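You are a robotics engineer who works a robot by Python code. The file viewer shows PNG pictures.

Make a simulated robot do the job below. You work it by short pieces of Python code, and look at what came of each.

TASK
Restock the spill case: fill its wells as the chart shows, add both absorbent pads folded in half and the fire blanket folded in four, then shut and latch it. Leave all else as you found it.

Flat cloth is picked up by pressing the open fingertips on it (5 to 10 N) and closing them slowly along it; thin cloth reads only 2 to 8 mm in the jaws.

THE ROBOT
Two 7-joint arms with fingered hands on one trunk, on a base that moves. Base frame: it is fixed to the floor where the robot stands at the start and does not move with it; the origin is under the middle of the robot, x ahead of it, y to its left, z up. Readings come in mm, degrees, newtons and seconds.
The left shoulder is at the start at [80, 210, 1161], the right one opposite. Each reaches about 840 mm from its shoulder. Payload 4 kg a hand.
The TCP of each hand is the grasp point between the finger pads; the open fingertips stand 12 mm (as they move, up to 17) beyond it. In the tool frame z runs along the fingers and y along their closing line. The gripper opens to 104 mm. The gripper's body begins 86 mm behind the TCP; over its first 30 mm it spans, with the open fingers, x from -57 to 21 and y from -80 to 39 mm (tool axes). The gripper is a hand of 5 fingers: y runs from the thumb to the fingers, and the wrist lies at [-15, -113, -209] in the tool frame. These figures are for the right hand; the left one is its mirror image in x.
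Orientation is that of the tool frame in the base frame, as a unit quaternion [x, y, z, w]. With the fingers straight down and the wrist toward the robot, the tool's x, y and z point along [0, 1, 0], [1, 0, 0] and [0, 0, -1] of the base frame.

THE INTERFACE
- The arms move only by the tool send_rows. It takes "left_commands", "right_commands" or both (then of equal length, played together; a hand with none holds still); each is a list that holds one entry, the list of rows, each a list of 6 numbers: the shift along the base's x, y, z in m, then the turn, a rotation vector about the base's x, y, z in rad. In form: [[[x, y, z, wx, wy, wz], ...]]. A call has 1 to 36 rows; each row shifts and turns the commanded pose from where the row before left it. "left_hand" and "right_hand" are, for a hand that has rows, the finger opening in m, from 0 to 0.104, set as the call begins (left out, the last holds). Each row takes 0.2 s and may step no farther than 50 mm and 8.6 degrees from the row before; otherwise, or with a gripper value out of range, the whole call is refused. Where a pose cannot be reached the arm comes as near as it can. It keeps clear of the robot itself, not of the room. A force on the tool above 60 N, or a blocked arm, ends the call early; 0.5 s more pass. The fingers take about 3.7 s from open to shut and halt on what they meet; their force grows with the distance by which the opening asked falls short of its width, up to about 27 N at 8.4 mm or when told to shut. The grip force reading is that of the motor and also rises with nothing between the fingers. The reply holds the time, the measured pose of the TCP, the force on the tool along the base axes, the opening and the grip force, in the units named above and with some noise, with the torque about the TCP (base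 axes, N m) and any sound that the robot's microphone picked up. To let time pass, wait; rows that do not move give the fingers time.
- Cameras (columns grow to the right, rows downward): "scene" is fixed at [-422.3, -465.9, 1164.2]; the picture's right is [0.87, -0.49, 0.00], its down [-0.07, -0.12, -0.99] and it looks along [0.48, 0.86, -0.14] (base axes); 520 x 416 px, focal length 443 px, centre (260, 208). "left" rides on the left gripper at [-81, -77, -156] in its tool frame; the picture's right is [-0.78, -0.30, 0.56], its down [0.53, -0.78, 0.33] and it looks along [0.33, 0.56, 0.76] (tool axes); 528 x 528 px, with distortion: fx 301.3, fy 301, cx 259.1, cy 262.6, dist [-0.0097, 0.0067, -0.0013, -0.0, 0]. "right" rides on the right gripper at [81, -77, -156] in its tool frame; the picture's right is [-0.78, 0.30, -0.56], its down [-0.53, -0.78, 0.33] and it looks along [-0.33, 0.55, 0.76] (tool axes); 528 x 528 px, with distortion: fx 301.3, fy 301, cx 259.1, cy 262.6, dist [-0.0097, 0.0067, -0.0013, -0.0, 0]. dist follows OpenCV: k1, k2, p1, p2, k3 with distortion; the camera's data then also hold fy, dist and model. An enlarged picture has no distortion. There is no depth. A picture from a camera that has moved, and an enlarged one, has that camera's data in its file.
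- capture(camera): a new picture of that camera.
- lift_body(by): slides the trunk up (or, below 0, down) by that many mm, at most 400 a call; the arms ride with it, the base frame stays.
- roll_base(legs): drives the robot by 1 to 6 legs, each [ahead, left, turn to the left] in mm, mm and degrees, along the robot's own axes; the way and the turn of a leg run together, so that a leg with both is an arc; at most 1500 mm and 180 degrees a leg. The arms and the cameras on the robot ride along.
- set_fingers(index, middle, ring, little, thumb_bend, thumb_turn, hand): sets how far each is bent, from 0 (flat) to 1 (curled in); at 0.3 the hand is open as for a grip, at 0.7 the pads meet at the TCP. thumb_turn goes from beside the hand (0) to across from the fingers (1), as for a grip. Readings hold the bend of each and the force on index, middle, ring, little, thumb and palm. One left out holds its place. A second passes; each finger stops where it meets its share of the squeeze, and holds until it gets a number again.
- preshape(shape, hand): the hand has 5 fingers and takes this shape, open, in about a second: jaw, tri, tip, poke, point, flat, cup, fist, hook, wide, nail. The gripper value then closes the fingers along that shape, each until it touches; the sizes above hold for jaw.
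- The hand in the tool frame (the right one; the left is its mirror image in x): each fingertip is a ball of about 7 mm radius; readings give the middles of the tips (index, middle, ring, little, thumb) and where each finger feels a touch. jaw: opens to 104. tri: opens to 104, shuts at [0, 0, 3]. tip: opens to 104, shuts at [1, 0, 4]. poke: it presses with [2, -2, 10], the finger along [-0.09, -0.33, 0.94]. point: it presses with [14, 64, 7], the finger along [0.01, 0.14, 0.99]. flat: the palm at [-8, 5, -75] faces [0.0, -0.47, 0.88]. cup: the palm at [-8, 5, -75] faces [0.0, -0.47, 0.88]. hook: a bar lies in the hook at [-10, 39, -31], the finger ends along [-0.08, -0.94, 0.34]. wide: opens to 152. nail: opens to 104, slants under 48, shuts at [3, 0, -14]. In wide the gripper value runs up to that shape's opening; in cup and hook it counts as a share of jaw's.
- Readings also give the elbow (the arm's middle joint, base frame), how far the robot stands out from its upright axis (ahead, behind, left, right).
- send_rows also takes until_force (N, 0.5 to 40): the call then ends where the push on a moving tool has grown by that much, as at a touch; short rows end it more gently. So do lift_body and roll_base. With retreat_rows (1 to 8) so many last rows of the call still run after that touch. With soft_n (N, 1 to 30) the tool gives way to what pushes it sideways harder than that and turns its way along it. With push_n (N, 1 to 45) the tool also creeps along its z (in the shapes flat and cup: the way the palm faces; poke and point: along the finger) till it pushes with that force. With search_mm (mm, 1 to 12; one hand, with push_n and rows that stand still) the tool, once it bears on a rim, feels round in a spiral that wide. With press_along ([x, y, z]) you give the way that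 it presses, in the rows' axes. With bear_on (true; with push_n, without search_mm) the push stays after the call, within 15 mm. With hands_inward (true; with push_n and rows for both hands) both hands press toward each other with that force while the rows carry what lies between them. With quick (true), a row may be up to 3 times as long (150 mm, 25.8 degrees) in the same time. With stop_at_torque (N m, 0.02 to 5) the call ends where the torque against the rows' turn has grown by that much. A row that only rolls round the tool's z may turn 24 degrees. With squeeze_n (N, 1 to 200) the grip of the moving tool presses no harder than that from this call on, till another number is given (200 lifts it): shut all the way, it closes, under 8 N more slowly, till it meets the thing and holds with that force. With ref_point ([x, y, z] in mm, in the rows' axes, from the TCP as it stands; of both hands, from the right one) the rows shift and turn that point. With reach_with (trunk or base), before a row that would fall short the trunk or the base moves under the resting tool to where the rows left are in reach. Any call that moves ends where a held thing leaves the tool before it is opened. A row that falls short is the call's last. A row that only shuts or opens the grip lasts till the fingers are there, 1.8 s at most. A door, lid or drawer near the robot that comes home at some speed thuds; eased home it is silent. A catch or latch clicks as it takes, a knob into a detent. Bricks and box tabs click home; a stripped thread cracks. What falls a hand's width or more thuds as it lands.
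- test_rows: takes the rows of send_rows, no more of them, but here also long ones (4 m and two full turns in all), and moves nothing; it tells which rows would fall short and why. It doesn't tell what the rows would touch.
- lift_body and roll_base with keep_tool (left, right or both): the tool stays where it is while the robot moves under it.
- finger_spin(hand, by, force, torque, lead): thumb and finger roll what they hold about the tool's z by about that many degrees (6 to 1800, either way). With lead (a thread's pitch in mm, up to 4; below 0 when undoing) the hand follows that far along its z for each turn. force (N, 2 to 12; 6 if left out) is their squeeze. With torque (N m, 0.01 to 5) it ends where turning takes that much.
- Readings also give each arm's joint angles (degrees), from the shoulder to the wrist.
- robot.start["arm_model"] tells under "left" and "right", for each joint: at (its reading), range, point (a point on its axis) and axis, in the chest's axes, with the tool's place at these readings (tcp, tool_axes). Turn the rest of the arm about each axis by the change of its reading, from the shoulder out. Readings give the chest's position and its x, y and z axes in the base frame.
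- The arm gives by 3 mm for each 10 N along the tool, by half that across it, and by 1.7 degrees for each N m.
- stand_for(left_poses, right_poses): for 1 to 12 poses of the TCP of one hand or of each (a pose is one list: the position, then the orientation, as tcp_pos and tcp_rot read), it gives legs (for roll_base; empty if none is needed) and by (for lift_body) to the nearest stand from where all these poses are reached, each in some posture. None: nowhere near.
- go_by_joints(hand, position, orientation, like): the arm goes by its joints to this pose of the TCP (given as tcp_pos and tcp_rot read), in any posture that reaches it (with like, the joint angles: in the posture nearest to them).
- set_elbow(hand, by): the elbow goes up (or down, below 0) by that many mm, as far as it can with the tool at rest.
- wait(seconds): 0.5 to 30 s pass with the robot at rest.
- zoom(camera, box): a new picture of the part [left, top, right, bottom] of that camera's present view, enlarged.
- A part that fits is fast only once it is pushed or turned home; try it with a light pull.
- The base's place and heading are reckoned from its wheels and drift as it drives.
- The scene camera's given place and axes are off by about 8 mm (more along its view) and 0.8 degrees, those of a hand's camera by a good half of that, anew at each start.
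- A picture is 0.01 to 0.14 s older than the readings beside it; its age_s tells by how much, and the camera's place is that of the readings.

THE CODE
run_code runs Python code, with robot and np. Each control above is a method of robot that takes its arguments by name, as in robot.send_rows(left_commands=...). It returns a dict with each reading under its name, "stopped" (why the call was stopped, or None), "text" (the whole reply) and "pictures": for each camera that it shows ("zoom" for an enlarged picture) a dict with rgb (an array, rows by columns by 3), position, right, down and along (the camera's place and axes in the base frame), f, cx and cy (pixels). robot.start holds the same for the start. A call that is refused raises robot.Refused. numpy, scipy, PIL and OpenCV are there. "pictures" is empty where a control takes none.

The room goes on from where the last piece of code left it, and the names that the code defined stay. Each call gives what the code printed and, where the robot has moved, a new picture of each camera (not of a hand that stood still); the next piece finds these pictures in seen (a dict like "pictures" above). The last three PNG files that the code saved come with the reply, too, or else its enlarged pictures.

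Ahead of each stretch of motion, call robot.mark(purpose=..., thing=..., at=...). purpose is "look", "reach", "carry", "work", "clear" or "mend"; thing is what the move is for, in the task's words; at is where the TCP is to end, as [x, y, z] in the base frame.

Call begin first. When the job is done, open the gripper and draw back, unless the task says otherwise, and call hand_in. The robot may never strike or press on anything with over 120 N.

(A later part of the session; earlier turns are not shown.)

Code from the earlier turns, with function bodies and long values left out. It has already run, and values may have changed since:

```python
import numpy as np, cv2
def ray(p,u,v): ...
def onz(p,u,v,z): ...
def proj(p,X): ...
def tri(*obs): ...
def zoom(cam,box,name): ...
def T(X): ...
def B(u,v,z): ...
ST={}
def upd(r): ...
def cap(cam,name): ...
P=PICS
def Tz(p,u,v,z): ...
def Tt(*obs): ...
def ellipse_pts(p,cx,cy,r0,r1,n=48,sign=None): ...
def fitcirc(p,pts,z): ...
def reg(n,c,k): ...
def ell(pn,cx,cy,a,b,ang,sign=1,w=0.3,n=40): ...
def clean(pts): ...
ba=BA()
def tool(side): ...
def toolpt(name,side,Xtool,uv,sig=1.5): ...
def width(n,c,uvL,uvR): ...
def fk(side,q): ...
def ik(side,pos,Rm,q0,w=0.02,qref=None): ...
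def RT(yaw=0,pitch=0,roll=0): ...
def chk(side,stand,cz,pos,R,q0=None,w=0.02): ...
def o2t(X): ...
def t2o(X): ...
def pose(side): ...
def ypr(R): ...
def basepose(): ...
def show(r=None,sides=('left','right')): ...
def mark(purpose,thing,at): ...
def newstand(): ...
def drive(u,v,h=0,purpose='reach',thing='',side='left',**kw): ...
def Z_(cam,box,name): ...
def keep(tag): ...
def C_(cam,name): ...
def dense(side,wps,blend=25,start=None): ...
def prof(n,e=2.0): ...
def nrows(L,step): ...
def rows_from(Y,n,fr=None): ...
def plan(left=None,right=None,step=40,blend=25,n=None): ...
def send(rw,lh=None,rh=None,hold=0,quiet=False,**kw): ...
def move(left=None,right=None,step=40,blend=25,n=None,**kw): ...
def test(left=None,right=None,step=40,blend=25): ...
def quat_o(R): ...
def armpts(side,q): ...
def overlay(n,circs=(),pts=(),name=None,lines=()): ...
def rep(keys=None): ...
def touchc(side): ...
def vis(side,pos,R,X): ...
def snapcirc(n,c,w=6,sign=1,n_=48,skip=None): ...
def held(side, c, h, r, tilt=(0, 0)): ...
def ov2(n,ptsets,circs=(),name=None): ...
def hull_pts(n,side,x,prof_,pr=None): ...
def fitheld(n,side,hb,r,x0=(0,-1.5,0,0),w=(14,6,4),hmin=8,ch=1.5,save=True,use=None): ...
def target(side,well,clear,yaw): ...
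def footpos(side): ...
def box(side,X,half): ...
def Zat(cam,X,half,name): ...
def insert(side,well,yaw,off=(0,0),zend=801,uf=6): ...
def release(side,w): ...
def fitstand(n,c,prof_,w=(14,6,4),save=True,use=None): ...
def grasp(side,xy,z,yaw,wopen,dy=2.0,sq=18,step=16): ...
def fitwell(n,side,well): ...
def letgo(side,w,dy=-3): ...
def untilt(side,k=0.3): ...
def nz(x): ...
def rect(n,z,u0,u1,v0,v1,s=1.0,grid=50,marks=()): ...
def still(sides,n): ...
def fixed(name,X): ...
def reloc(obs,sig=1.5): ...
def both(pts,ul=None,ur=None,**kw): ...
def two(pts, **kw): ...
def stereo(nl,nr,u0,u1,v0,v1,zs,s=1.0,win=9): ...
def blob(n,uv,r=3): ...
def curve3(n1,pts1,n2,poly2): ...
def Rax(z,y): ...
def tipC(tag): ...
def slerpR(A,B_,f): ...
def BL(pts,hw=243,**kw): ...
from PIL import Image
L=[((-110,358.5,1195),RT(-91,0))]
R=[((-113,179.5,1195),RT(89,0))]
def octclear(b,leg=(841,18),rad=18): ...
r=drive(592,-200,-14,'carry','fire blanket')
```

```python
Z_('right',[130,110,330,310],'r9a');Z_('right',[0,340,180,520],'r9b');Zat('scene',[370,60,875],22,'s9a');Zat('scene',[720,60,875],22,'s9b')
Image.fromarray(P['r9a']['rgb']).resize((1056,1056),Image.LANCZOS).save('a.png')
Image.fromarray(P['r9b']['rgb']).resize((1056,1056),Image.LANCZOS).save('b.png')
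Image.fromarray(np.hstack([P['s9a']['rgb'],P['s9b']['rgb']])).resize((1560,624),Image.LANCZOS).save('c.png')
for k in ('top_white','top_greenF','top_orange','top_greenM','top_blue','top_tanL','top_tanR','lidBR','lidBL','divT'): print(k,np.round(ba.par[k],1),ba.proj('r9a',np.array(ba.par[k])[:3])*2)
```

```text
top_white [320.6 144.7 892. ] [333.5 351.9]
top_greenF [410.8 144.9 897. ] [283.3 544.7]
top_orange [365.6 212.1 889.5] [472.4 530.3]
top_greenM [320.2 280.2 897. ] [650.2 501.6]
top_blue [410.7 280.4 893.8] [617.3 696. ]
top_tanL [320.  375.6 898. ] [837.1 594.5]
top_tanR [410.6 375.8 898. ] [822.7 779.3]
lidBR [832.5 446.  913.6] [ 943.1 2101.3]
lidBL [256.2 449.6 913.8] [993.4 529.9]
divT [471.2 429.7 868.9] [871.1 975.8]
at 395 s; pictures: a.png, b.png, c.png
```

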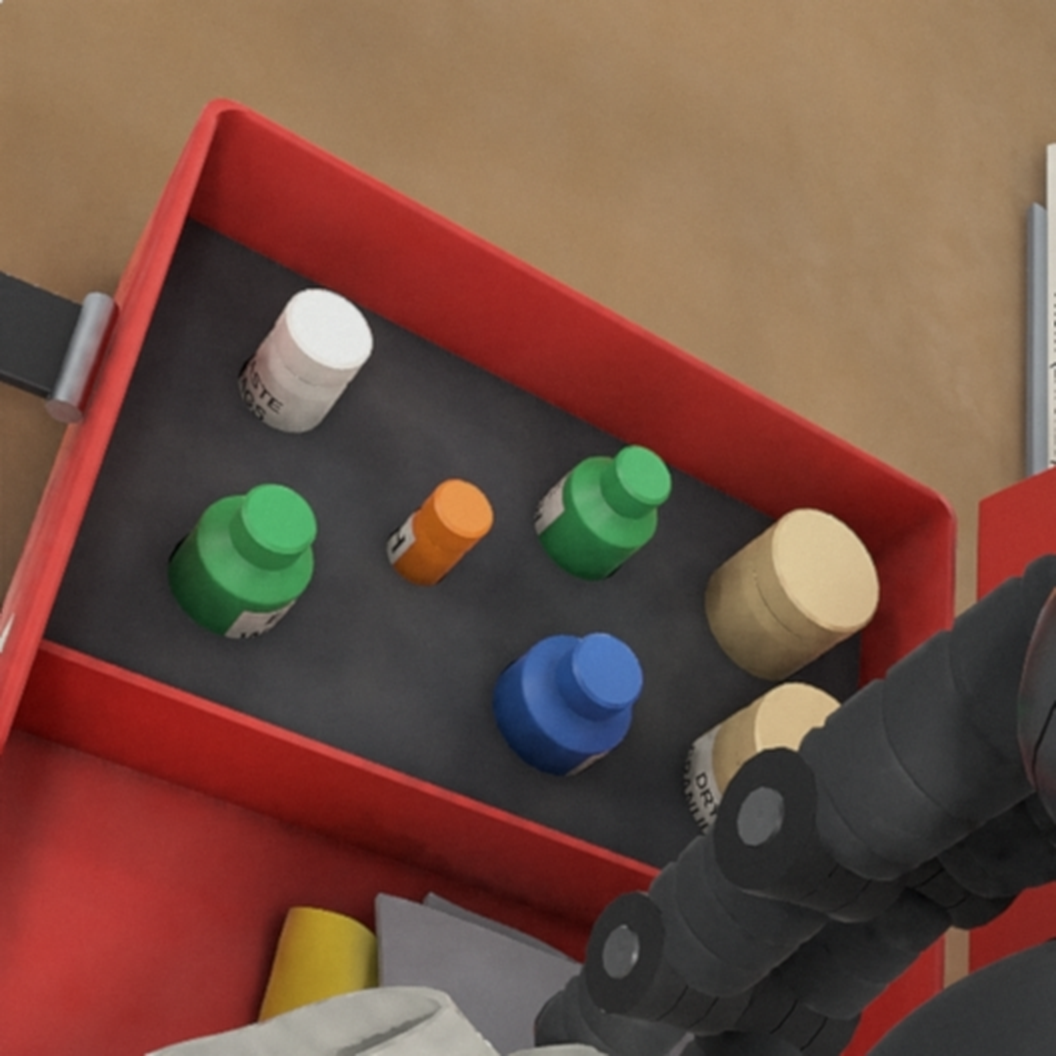

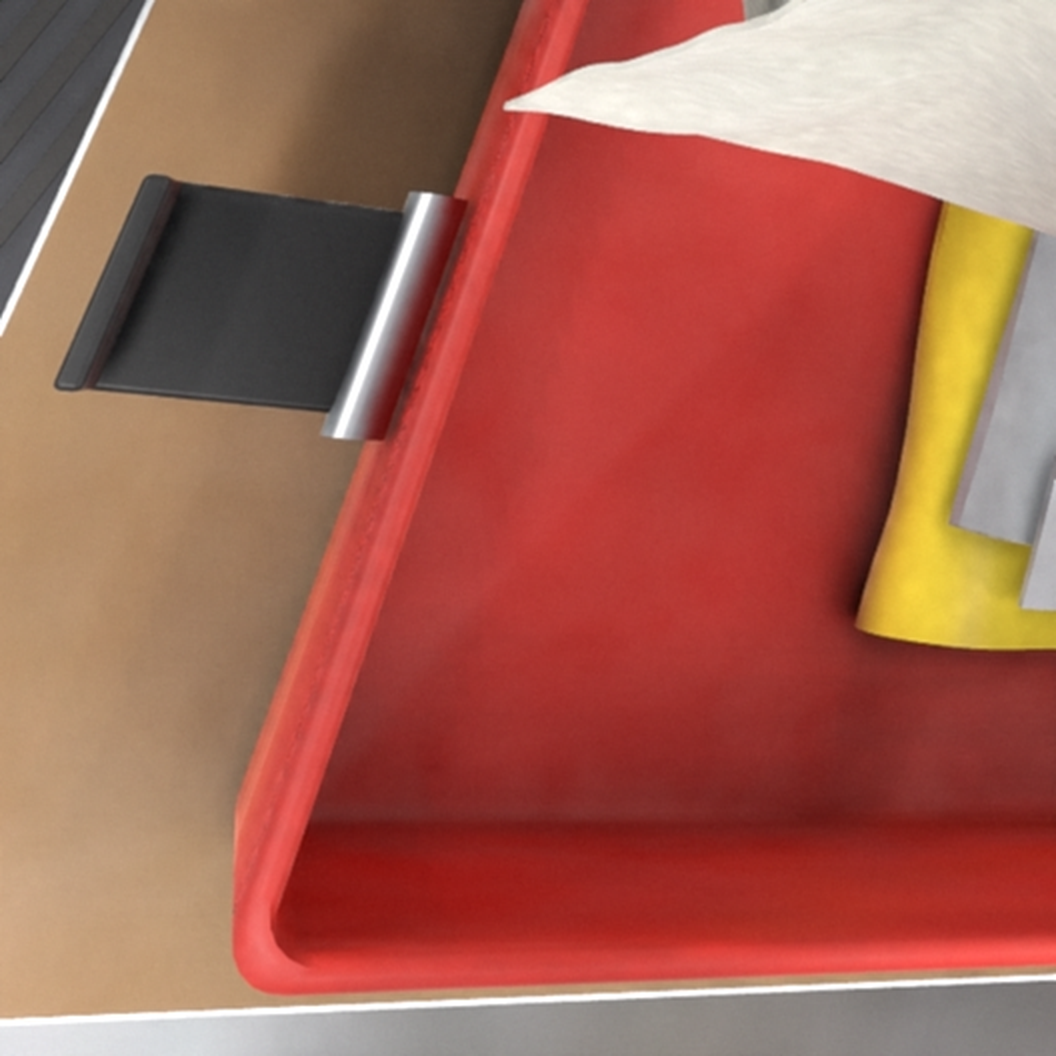

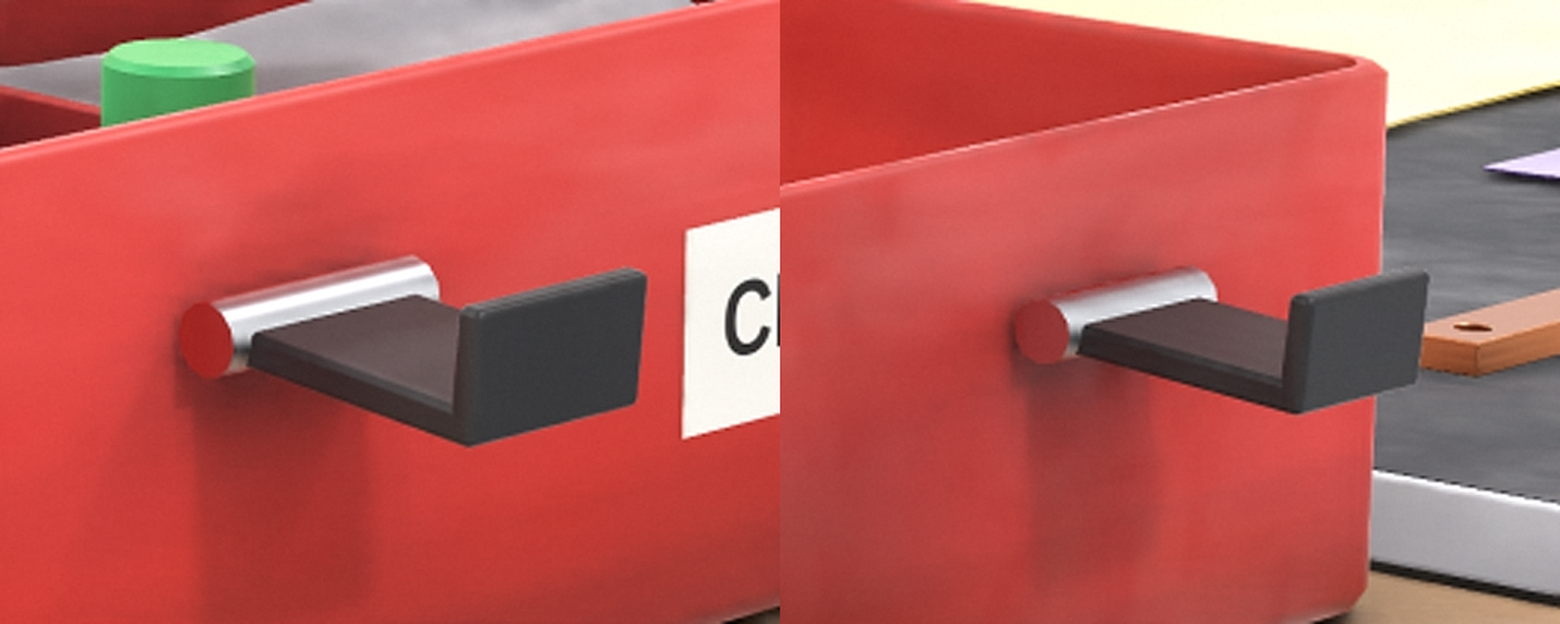

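```python
reloc([('r9a','top_white',(328/2,329/2)),('r9a','top_greenF',(279/2,519/2)),('r9a','top_orange',(463/2,509/2)),('r9a','top_greenM',(642/2,475/2)),('r9a','top_blue',(607/2,670/2)),('r9a','top_tanL',(824/2,570/2)),('right_n9','lidBR',(308,500))])
print(ba.onz('r9b',[(236/2,960/2),(280/2,992/2),(275/2,930/2),(310/2,966/2)],908))
print(ba.onz('r9a',[(205/2,112/2),(232/2,101/2),(950/2,500/2)],908))
L=[((915,350,1190),RT(-92,15))];R=[((900,172,1190),RT(87,0))]
test(left=L,right=R,step=22)
```

```text
stand [  -0.  -327.7   13.3] res px [[-1.6, -0.1], [-1.8, 0.4], [0.7, -1.1], [-0.1, 1.9], [1.3, 0.9], [2.5, 1.0], [-0.4, -0.6]]
t 390.3 base [ 590.1 -195.   -13.4] chest z 1311.0
left [ 713.4  320.1 1194.6] ypr [-103.3   -0.4   -0.1] F [-0.1 -0.1  0.6] w 0.0 gf 25.3 ff [0.0, 0.0, 0.0, 0.1, 0.0, 0.0]
    q [20.7, 90.9, -70.4, 67.7, 107.8, -80.9, -41.6] elbow [ 351.3  230.2 1309. ]
right [ 671.7  146.3 1195.1] ypr [76.2 -0.2  0.3] F [-1.3 -0.4 -1.1] w 0.0 gf 25.0 ff [0.0, 0.0, 0.1, 0.0, 0.0, 0.0]
    q [14.7, 64.1, -41.1, 110.1, 82.4, -105.8, -9.2] elbow [ 951.7   62.1 1167. ]
[[830.1  83.9 908. ]
 [834.9  92.5 908. ]
 [825.9  88.4 908. ]
 [831.3  95.9 908. ]]
[[269.5  80.7 908. ]
 [258.1  88.  908. ]
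 [256.6 433.4 908. ]]
12 rows: every row is in reach
left fingertips at the last pose, as now bent (base frame): [[739.0, 862.0, 1187.0], [734.0, 879.0, 1187.0], [708.0, 891.0, 1252.0], [703.0, 902.0, 1256.0], [723.0, 868.0, 1184.0]]
right fingertips at the last pose, as now bent (base frame): [[760.0, 683.0, 1187.0], [755.0, 702.0, 1186.0], [759.0, 719.0, 1256.0], [759.0, 731.0, 1261.0], [771.0, 695.0, 1187.0]]
at 397 s; pictures: scene
```

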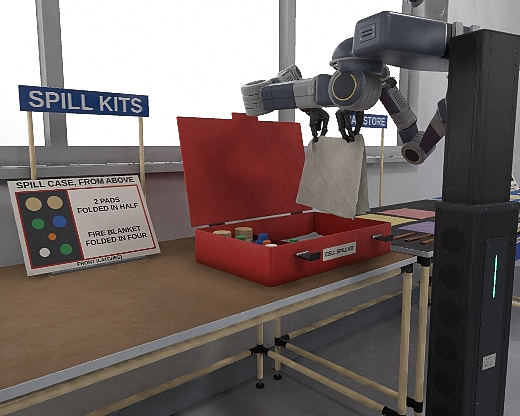

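```python
mark('carry','fire blanket',L[0][0])
r=move(left=L,right=R,step=20)
C_('left','left_n10');C_('right','right_n10');Zat('scene',[880,250,1020],90,'s_n10')
Image.fromarray(np.hstack([P['left_n10']['rgb'],P['right_n10']['rgb']])).resize((1584,792),Image.LANCZOS).save('a.png')
Image.fromarray(P['s_n10']['rgb']).resize((1040,832),Image.LANCZOS).save('b.png')
```

```text
stopped: None
  >> ["left joints allow a turn about the tool's z of: [20.0, -120.0]", "right joints allow a turn about the tool's z of: [110.0, -50.0]"]
t 401.0 base [ 590.1 -195.   -13.4] chest z 1311.9
left [ 915.   350.3 1190. ] ypr [-92.1  14.8   0.3] F [0.8 2.9 0.1] w 0.0 gf 25.1 ff [0.0, 0.0, 0.0, 0.1, 0.1, 0.0]
    q [-6.8, 88.8, -69.3, 38.5, 104.2, -59.5, -40.9] elbow [ 494.2  222.  1298. ]
right [ 901.2  172.  1190.1] ypr [87.2  0.1 -0.1] F [-0.9 -0.7 -0.4] w 0.0 gf 24.8 ff [0.0, 0.0, 0.0, 0.1, 0.1, 0.0]
    q [54.8, 80.8, -60.6, 87.9, 114.5, -103.0, -59.8] elbow [1095.7  -71.8 1254. ]
at 402 s; pictures: scene, right, left, s_n10.png, a.png, b.png
```

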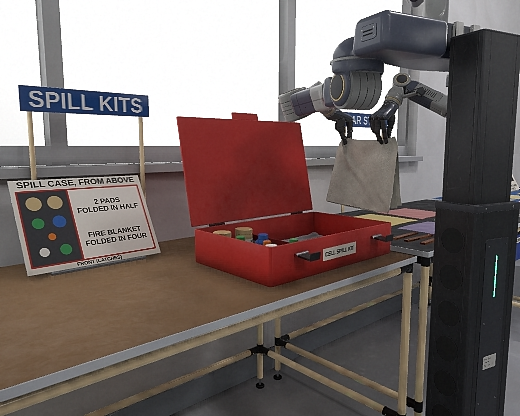

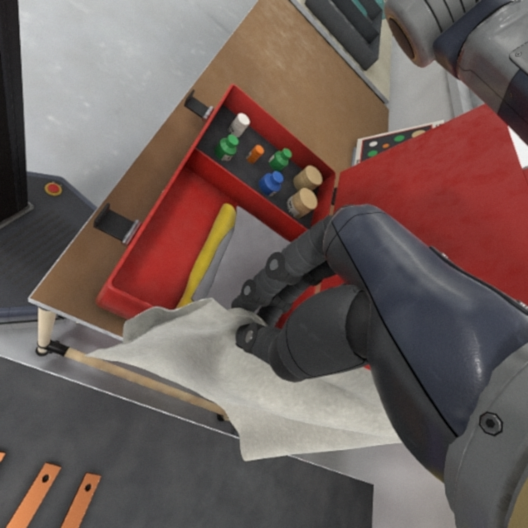

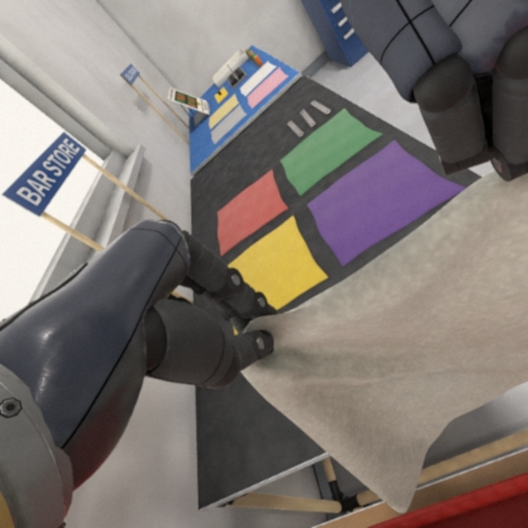

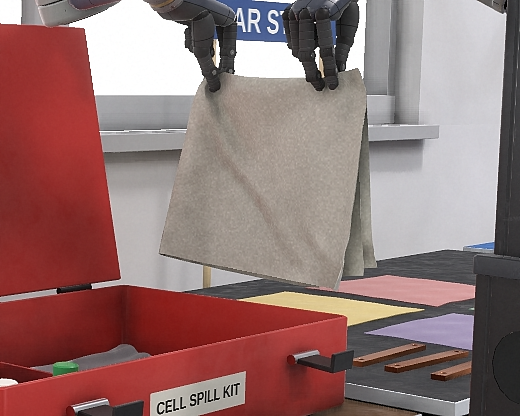

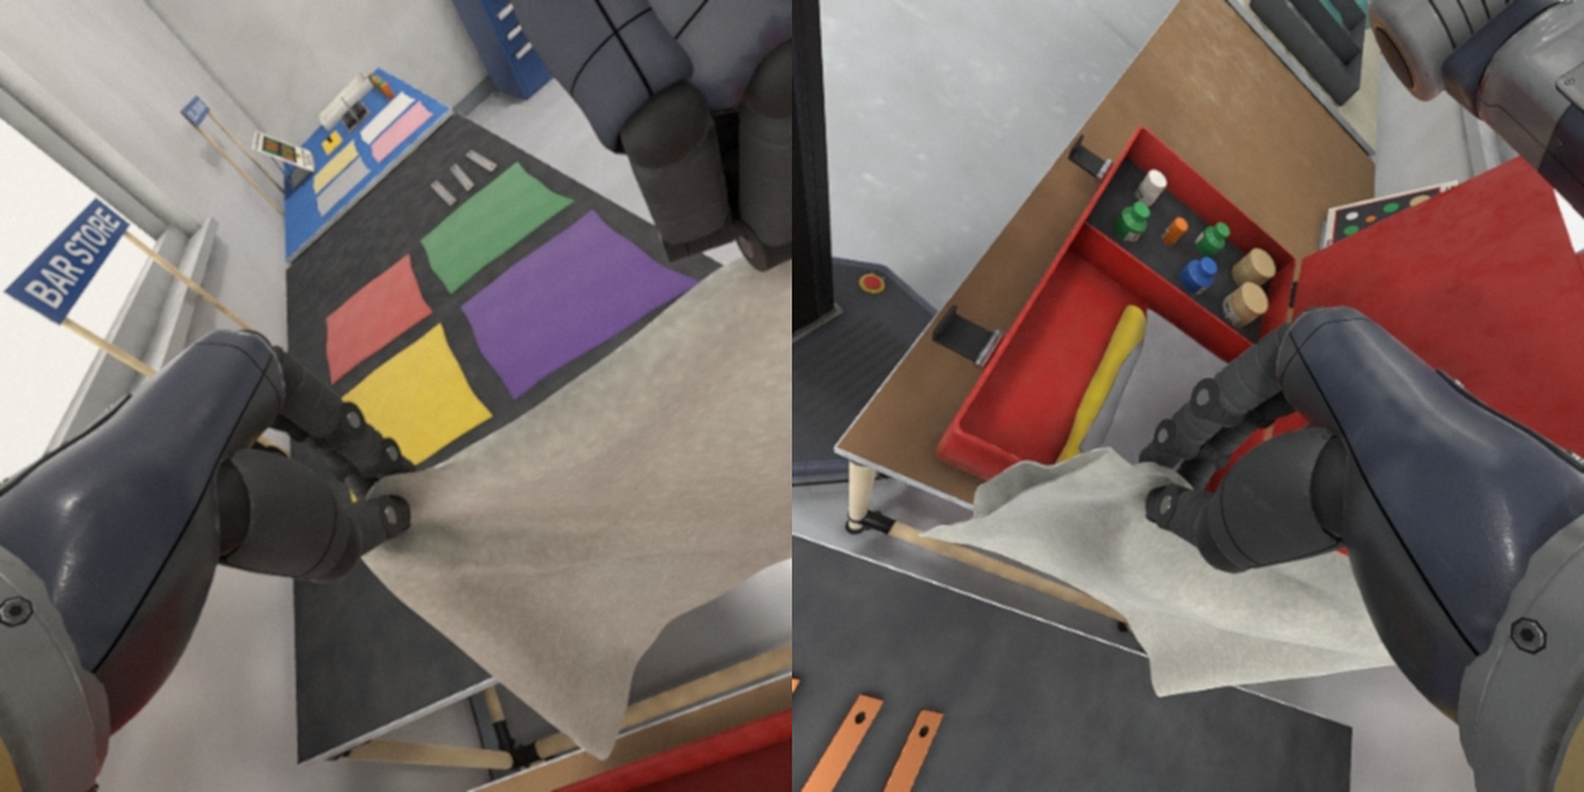

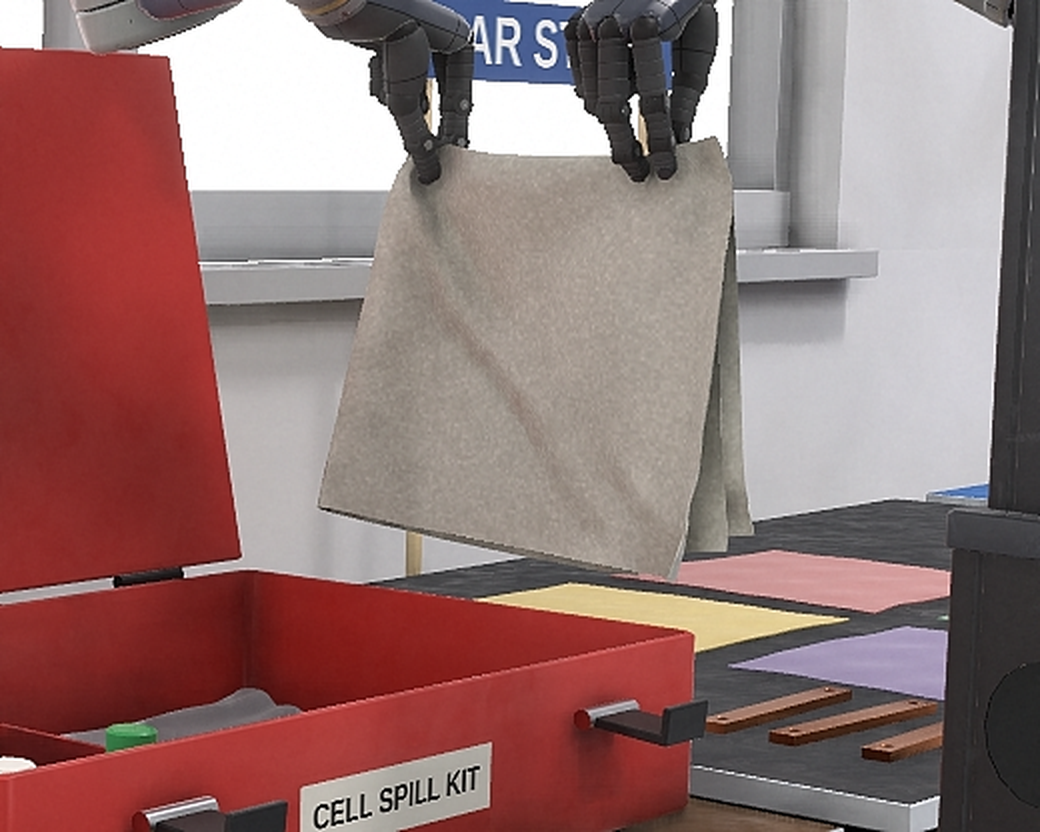

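```python
print('LR',ba.tri(('left_n10',402,513),('s_n10',319/2,506/2)))
L=[((915,350,1095),RT(-92,15)),((745,351,1062),RT(-91,20)),((615,351,978),RT(-90,18))]
R=[((900,172,1095),RT(87,0)),((740,172.5,1060),RT(89,-3)),((613,172.5,972),RT(90,-8))]
test(left=L,right=R,step=22,blend=45)
```

```text
LR (array([830.3, 377.5, 957.3]), [1.3, 1.3])
21 rows: every row is in reach
left fingertips at the last pose, as now bent (base frame): [[448.0, 794.0, 975.0], [443.0, 810.0, 975.0], [412.0, 821.0, 1038.0], [407.0, 832.0, 1043.0], [433.0, 799.0, 972.0]]
right fingertips at the last pose, as now bent (base frame): [[481.0, 618.0, 969.0], [475.0, 636.0, 967.0], [468.0, 651.0, 1038.0], [467.0, 663.0, 1043.0], [491.0, 631.0, 970.0]]
at 403 s; pictures: scene
```

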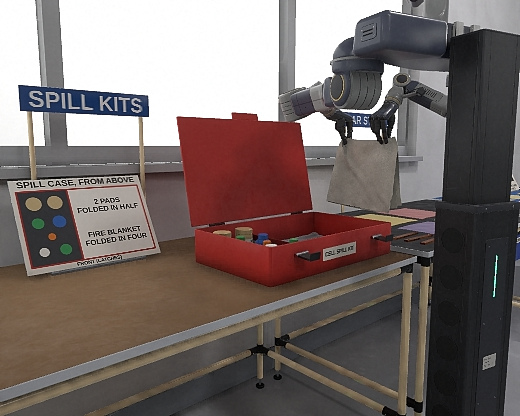

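```python
L=[((936,348,1170),RT(-93,20)),((936,348,1095),RT(-93,20)),((745,351,1062),RT(-91,20)),((625,351,985),RT(-90,18))]
R=[((918,170.5,1170),RT(86,0)),((918,170.5,1095),RT(86,0)),((738,172.5,1060),RT(89,-3)),((623,172.5,979),RT(90,-8))]
rw=plan(L,R,step=20,blend=35)
t=robot.test_rows(**{s+'_commands':[x[:36]] for s,x in rw.items()});print(len(rw['left']),t['text'][:300])
if 'every row' in t['text']:
    mark('carry','fire blanket',L[-1][0])
    r=send(rw)
    C_('left','left_n11');C_('right','right_n11');Zat('scene',[700,250,930],90,'s_n11')
    Image.fromarray(np.hstack([P['left_n11']['rgb'],P['right_n11']['rgb']])).resize((1584,792),Image.LANCZOS).save('a.png')
    Image.fromarray(P['s_n11']['rgb']).resize((1040,832),Image.LANCZOS).save('b.png')
```

```text
24 every row is in reach
left fingertips at the last pose, as now bent (base frame): [[458.0, 796.0, 982.0], [453.0, 813.0, 982.0], [422.0, 823.0, 1045.0], [417.0, 834.0, 1050.0], [442.0, 802.0, 979.0]]
right fingertips at the last pose, as now bent (base frame): [[491.0, 620.0, 976.0], [485.0, 638.0, 
stopped: None
  >> ["left joints allow a turn about the tool's z of: [120.0, -210.0]", "right joints allow a turn about the tool's z of: [110.0, -150.0]"]
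t 408.4 base [ 590.1 -195.   -13.4] chest z 1311.3
left [625.1 350.6 985. ] ypr [-89.9  18.1  -0.2] F [0.2 0.4 2.2] w 0.0 gf 25.0 ff [0.1, 0.0, 0.0, 0.1, 0.0, 0.0]
    q [45.6, 55.1, -76.9, 72.7, 101.9, -61.2, -66.8] elbow [ 262.   131.2 1136. ]
right [620.7 172.5 979. ] ypr [89.7 -7.8 -0. ] F [ 0.1 -0.4  1.1] w 0.0 gf 24.6 ff [0.1, 0.0, 0.0, 0.1, 0.0, 0.0]
    q [18.3, 61.4, -86.3, 93.9, 76.4, -69.9, -31.9] elbow [ 971.    48.2 1166. ]
at 409 s; pictures: scene, right, left, s_n11.png, a.png, b.png
```

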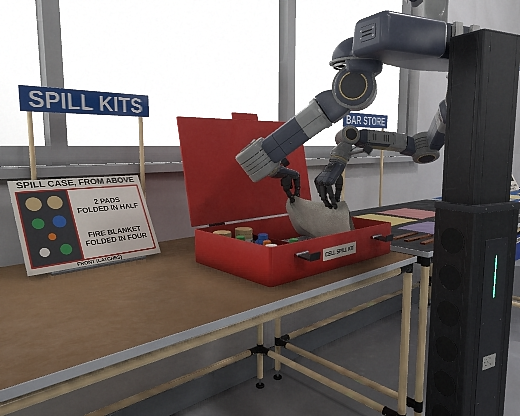

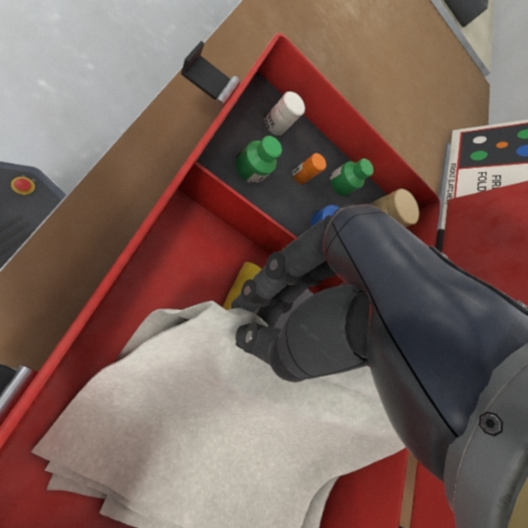

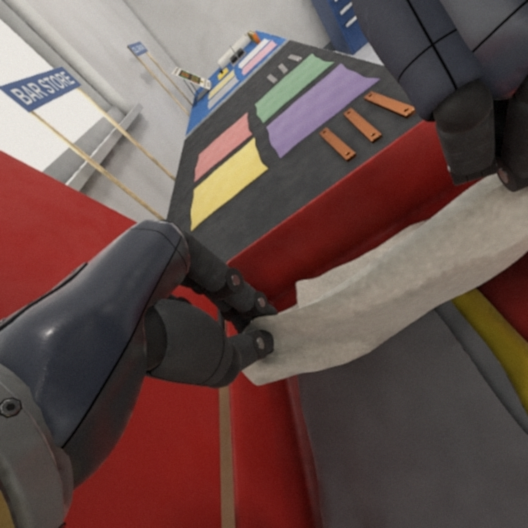

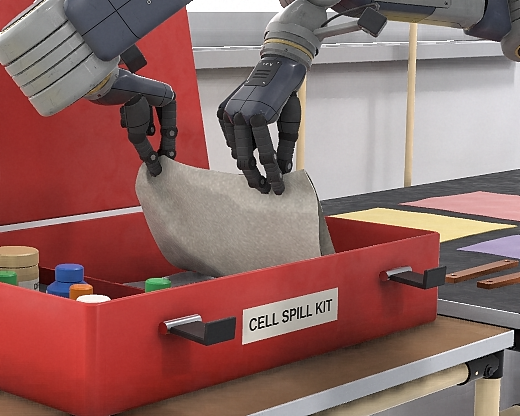

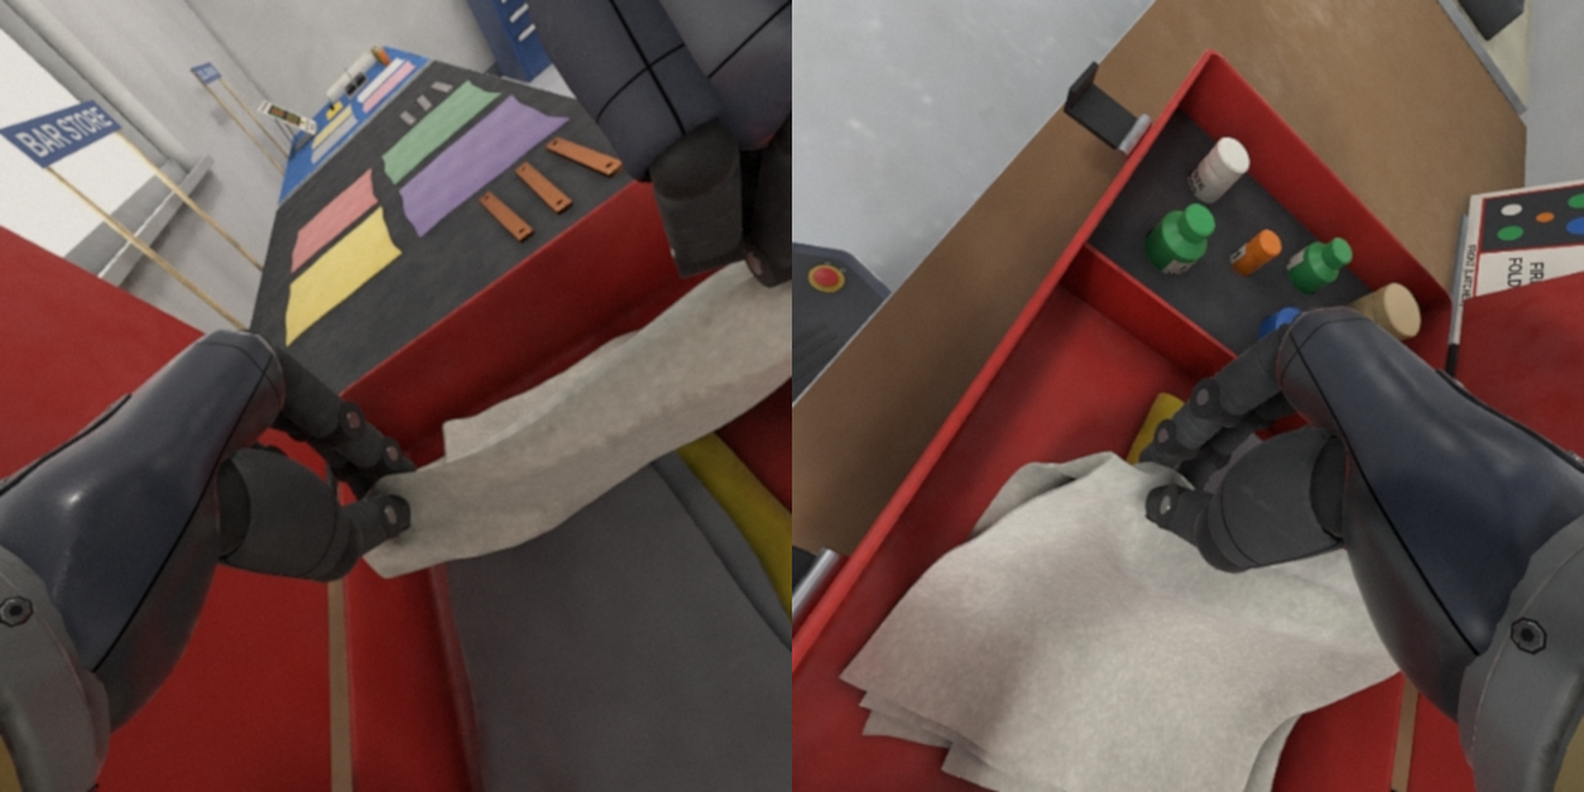

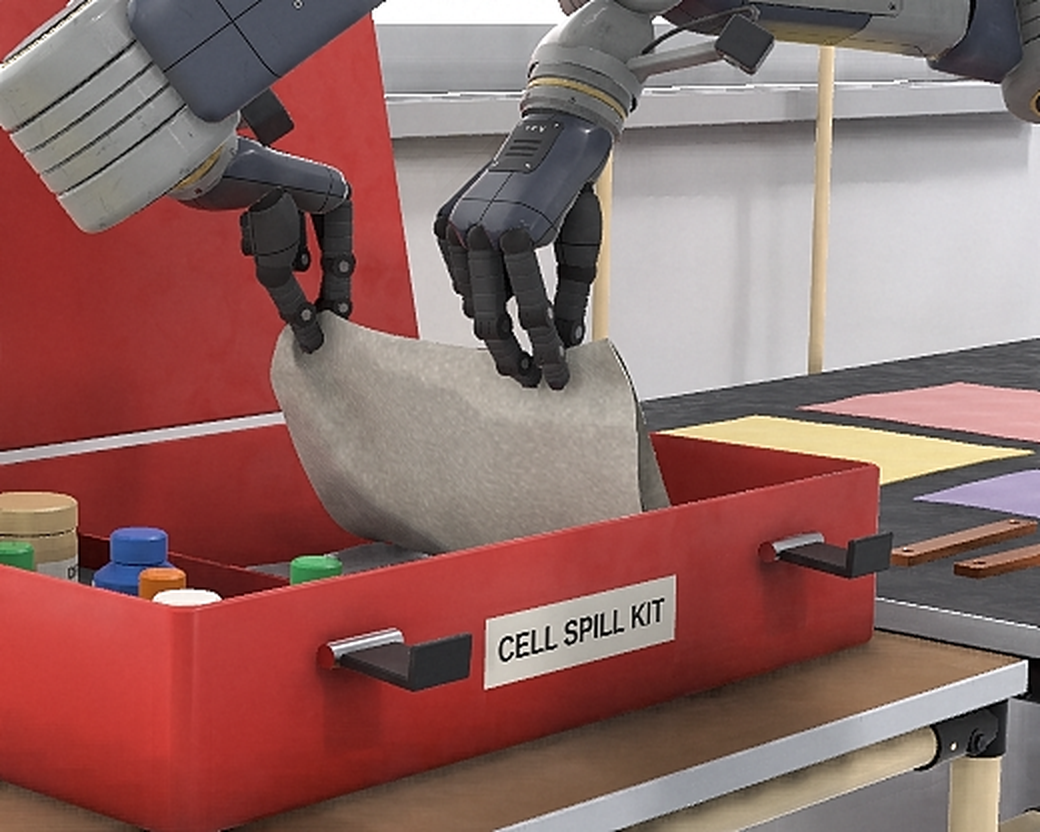

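```python
print(ba.onz('right_n11',[(33,452),(45,472),(49,488),(101,513)],810))
print(ba.onz('left_n11',[(296,281),(422,222)],832))
L=[((560,351,905),RT(-90,14)),((522,351,856),RT(-90,8))]
R=[((558,172.5,892),RT(90,-10)),((520,172.5,836),RT(90,-8))]
test(left=L,right=R,step=16,blend=20)
```

```text
[[763.  110.3 810. ]
 [773.4 126.9 810. ]
 [782.6 136.3 810. ]
 [789.8 185.7 810. ]]
[[804.2 373.6 832. ]
 [775.3 203.7 832. ]]
13 rows: every row is in reach
left fingertips at the last pose, as now bent (base frame): [[357.0, 773.0, 853.0], [352.0, 789.0, 853.0], [333.0, 802.0, 920.0], [329.0, 814.0, 925.0], [341.0, 779.0, 852.0]]
right fingertips at the last pose, as now bent (base frame): [[393.0, 597.0, 833.0], [386.0, 615.0, 832.0], [379.0, 630.0, 902.0], [378.0, 642.0, 907.0], [403.0, 610.0, 835.0]]
at 410 s; pictures: scene
```

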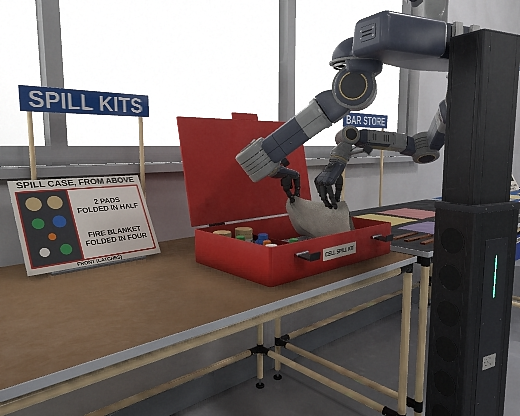

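```python
L=[((568,351,908),RT(-90,14)),((534,351,856),RT(-90,10))]
R=[((558,172.5,892),RT(90,-10)),((522,172.5,838),RT(90,-8))]
mark('carry','fire blanket',L[-1][0])
r=move(left=L,right=R,step=16,blend=20)
C_('left','left_n12');C_('right','right_n12')
Image.fromarray(np.hstack([P['left_n12']['rgb'],P['right_n12']['rgb']])).resize((1584,792),Image.LANCZOS).save('a.png')
```

```text
stopped: None
  >> ["left joints allow a turn about the tool's z of: [90.0, -250.0]", "right joints allow a turn about the tool's z of: [170.0, -70.0]"]
t 412.7 base [ 590.1 -195.   -13.4] chest z 1311.0
left [533.8 351.4 856.5] ypr [-90.2  10.5   0.1] F [1.6 0.6 0. ] w 0.0 gf 25.1 ff [0.0, 0.0, 0.0, 0.0, 0.0, 0.0]
    q [51.0, 48.3, -81.6, 58.0, 99.3, -62.9, -86.2] elbow [ 256.5   99.6 1109. ]
right [522.  172.8 838.1] ypr [90.3 -8.2  0.1] F [-0.1  0.2  0.8] w 0.0 gf 24.5 ff [0.0, 0.0, 0.0, 0.0, 0.1, 0.1]
    q [-4.3, 50.1, -88.2, 67.2, 68.7, -52.4, -35.8] elbow [ 871.9   59.4 1118. ]
at 413 s; pictures: scene, right, left, left_n12.png, right_n12.png, a.png
```

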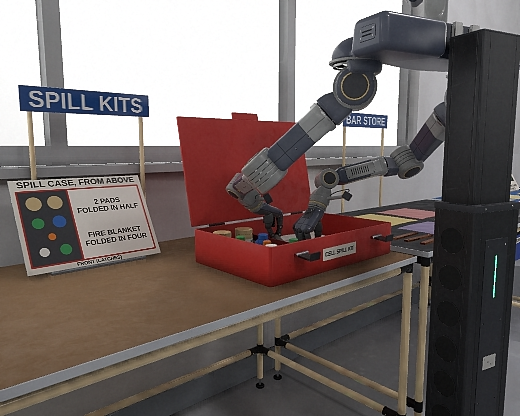

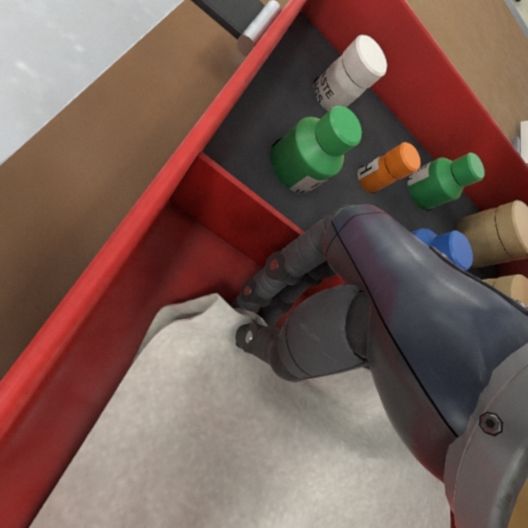

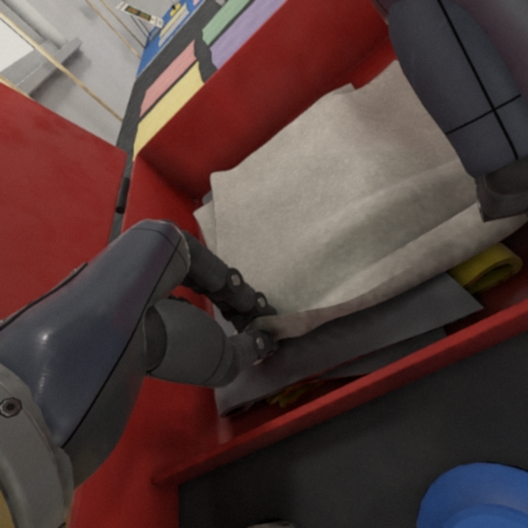

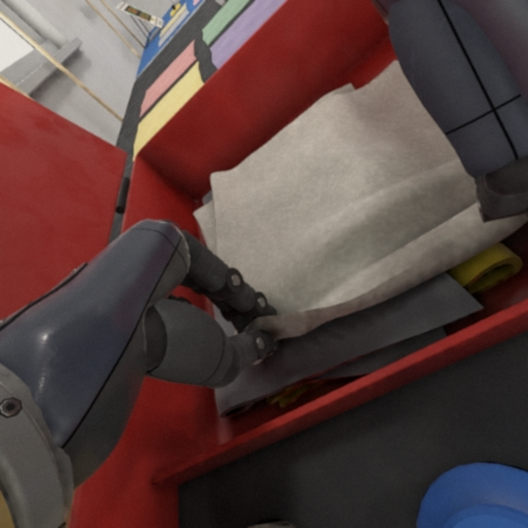

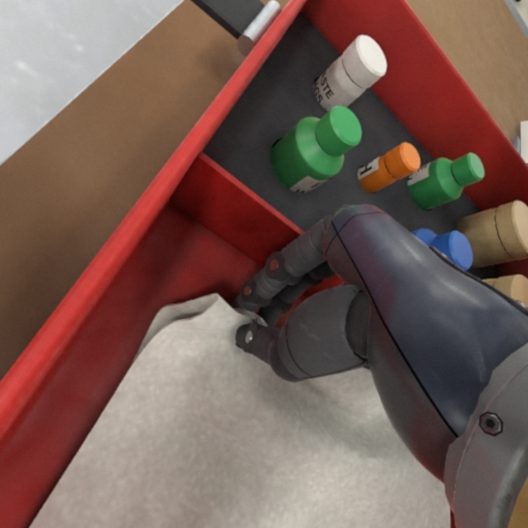

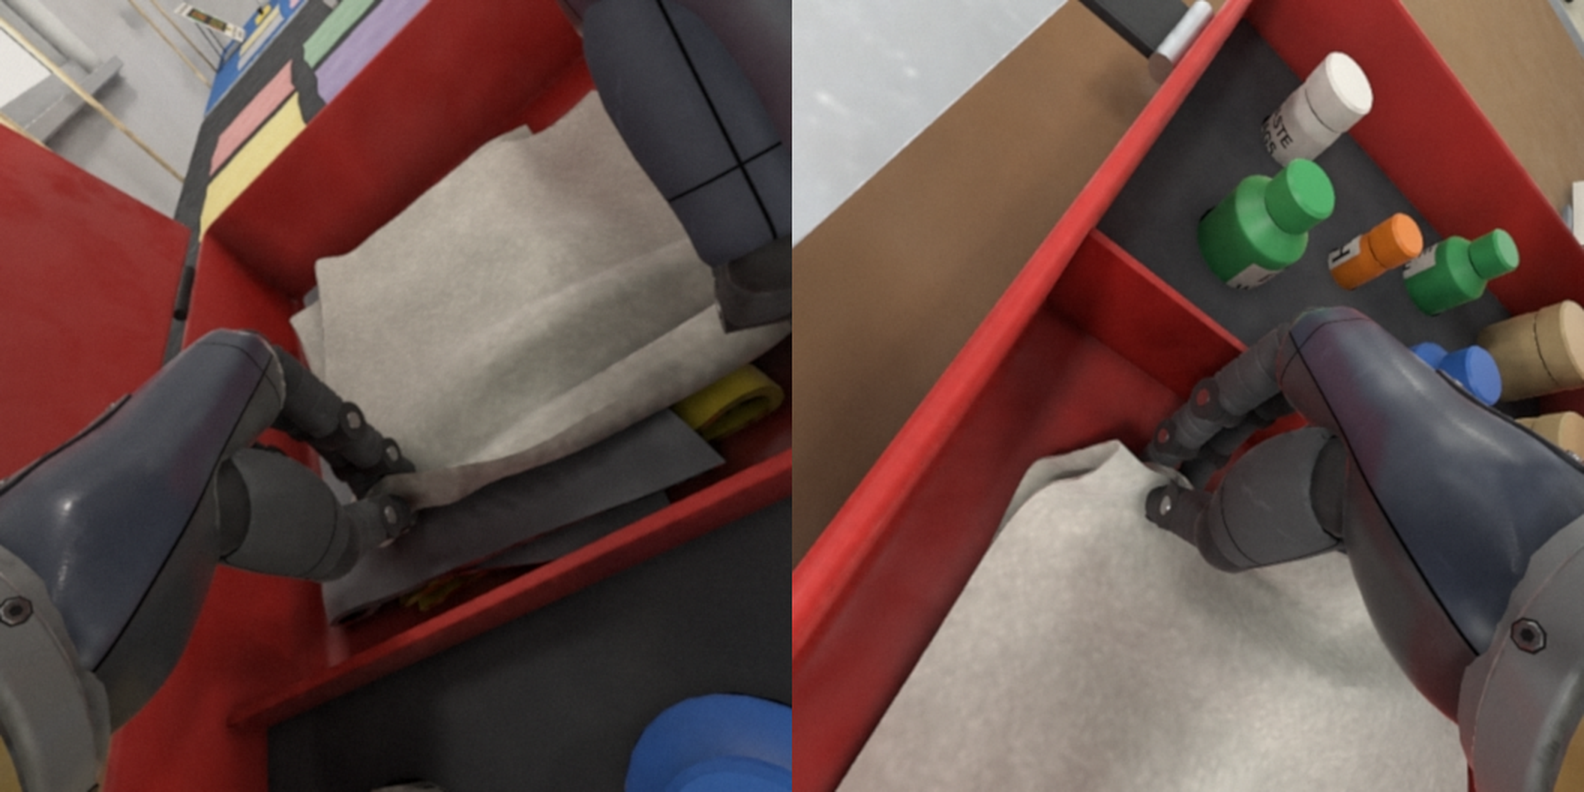

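```python
L=[((534,351,930),RT(-90,10)),((470,290,1080),RT(-55,15))]
R=[((524,172.5,925),RT(90,-5)),((680,200,1080),RT(45,10))]
rw=plan(L,R,step=28,blend=35)
t=robot.test_rows(**{s+'_commands':[x[:36]] for s,x in rw.items()});print(len(rw['left']),t['text'][:100])
if 'every row' in t['text']:
    mark('clear','fire blanket',L[-1][0])
    send(still(('left','right'),1),lh=24,rh=24,quiet=True)
    r=send(rw)
    C_('left','left_n13');C_('right','right_n13')
    Image.fromarray(np.hstack([P['left_n13']['rgb'],P['right_n13']['rgb']])).resize((1584,792),Image.LANCZOS).save('a.png')
    Image.fromarray(np.hstack([rect(n,832,450,850,70,450,2) for n in ('left_n13','right_n13')])).save('b.png')
```

```text
14 every row is in reach
left fingertips at the last pose, as now bent (base frame): [[324.0, 706.0, 10
stopped: None
  >> ["left joints allow a turn about the tool's z of: [180.0, -90.0]", "right joints allow a turn about the tool's z of: [70.0, -200.0]"]
t 418.9 base [ 590.1 -195.   -13.4] chest z 1310.8
left [ 470.3  289.  1079.8] ypr [-54.8  14.7  -0.1] F [-0.2  2.2  1.9] w 25.1 gf 0.1 ff [0.0, 0.0, 0.0, 0.0, 0.0, 0.1]
    q [88.6, 58.0, -83.0, 115.4, 81.5, -60.3, -22.9] elbow [ 157.5  -18.8 1150. ]
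right [ 679.9  198.9 1079.3] ypr [44.8  9.9 -0.3] F [ 0.5 -0.2  0.3] w 25.5 gf 0.0 ff [0.1, 0.0, 0.0, 0.0, 0.0, 0.1]
    q [41.1, 54.8, -79.5, 119.1, 53.5, -67.9, 9.7] elbow [1025.2  -39.7 1135. ]
at 419 s; pictures: scene, right, left, right_n13.png, a.png, b.png
```

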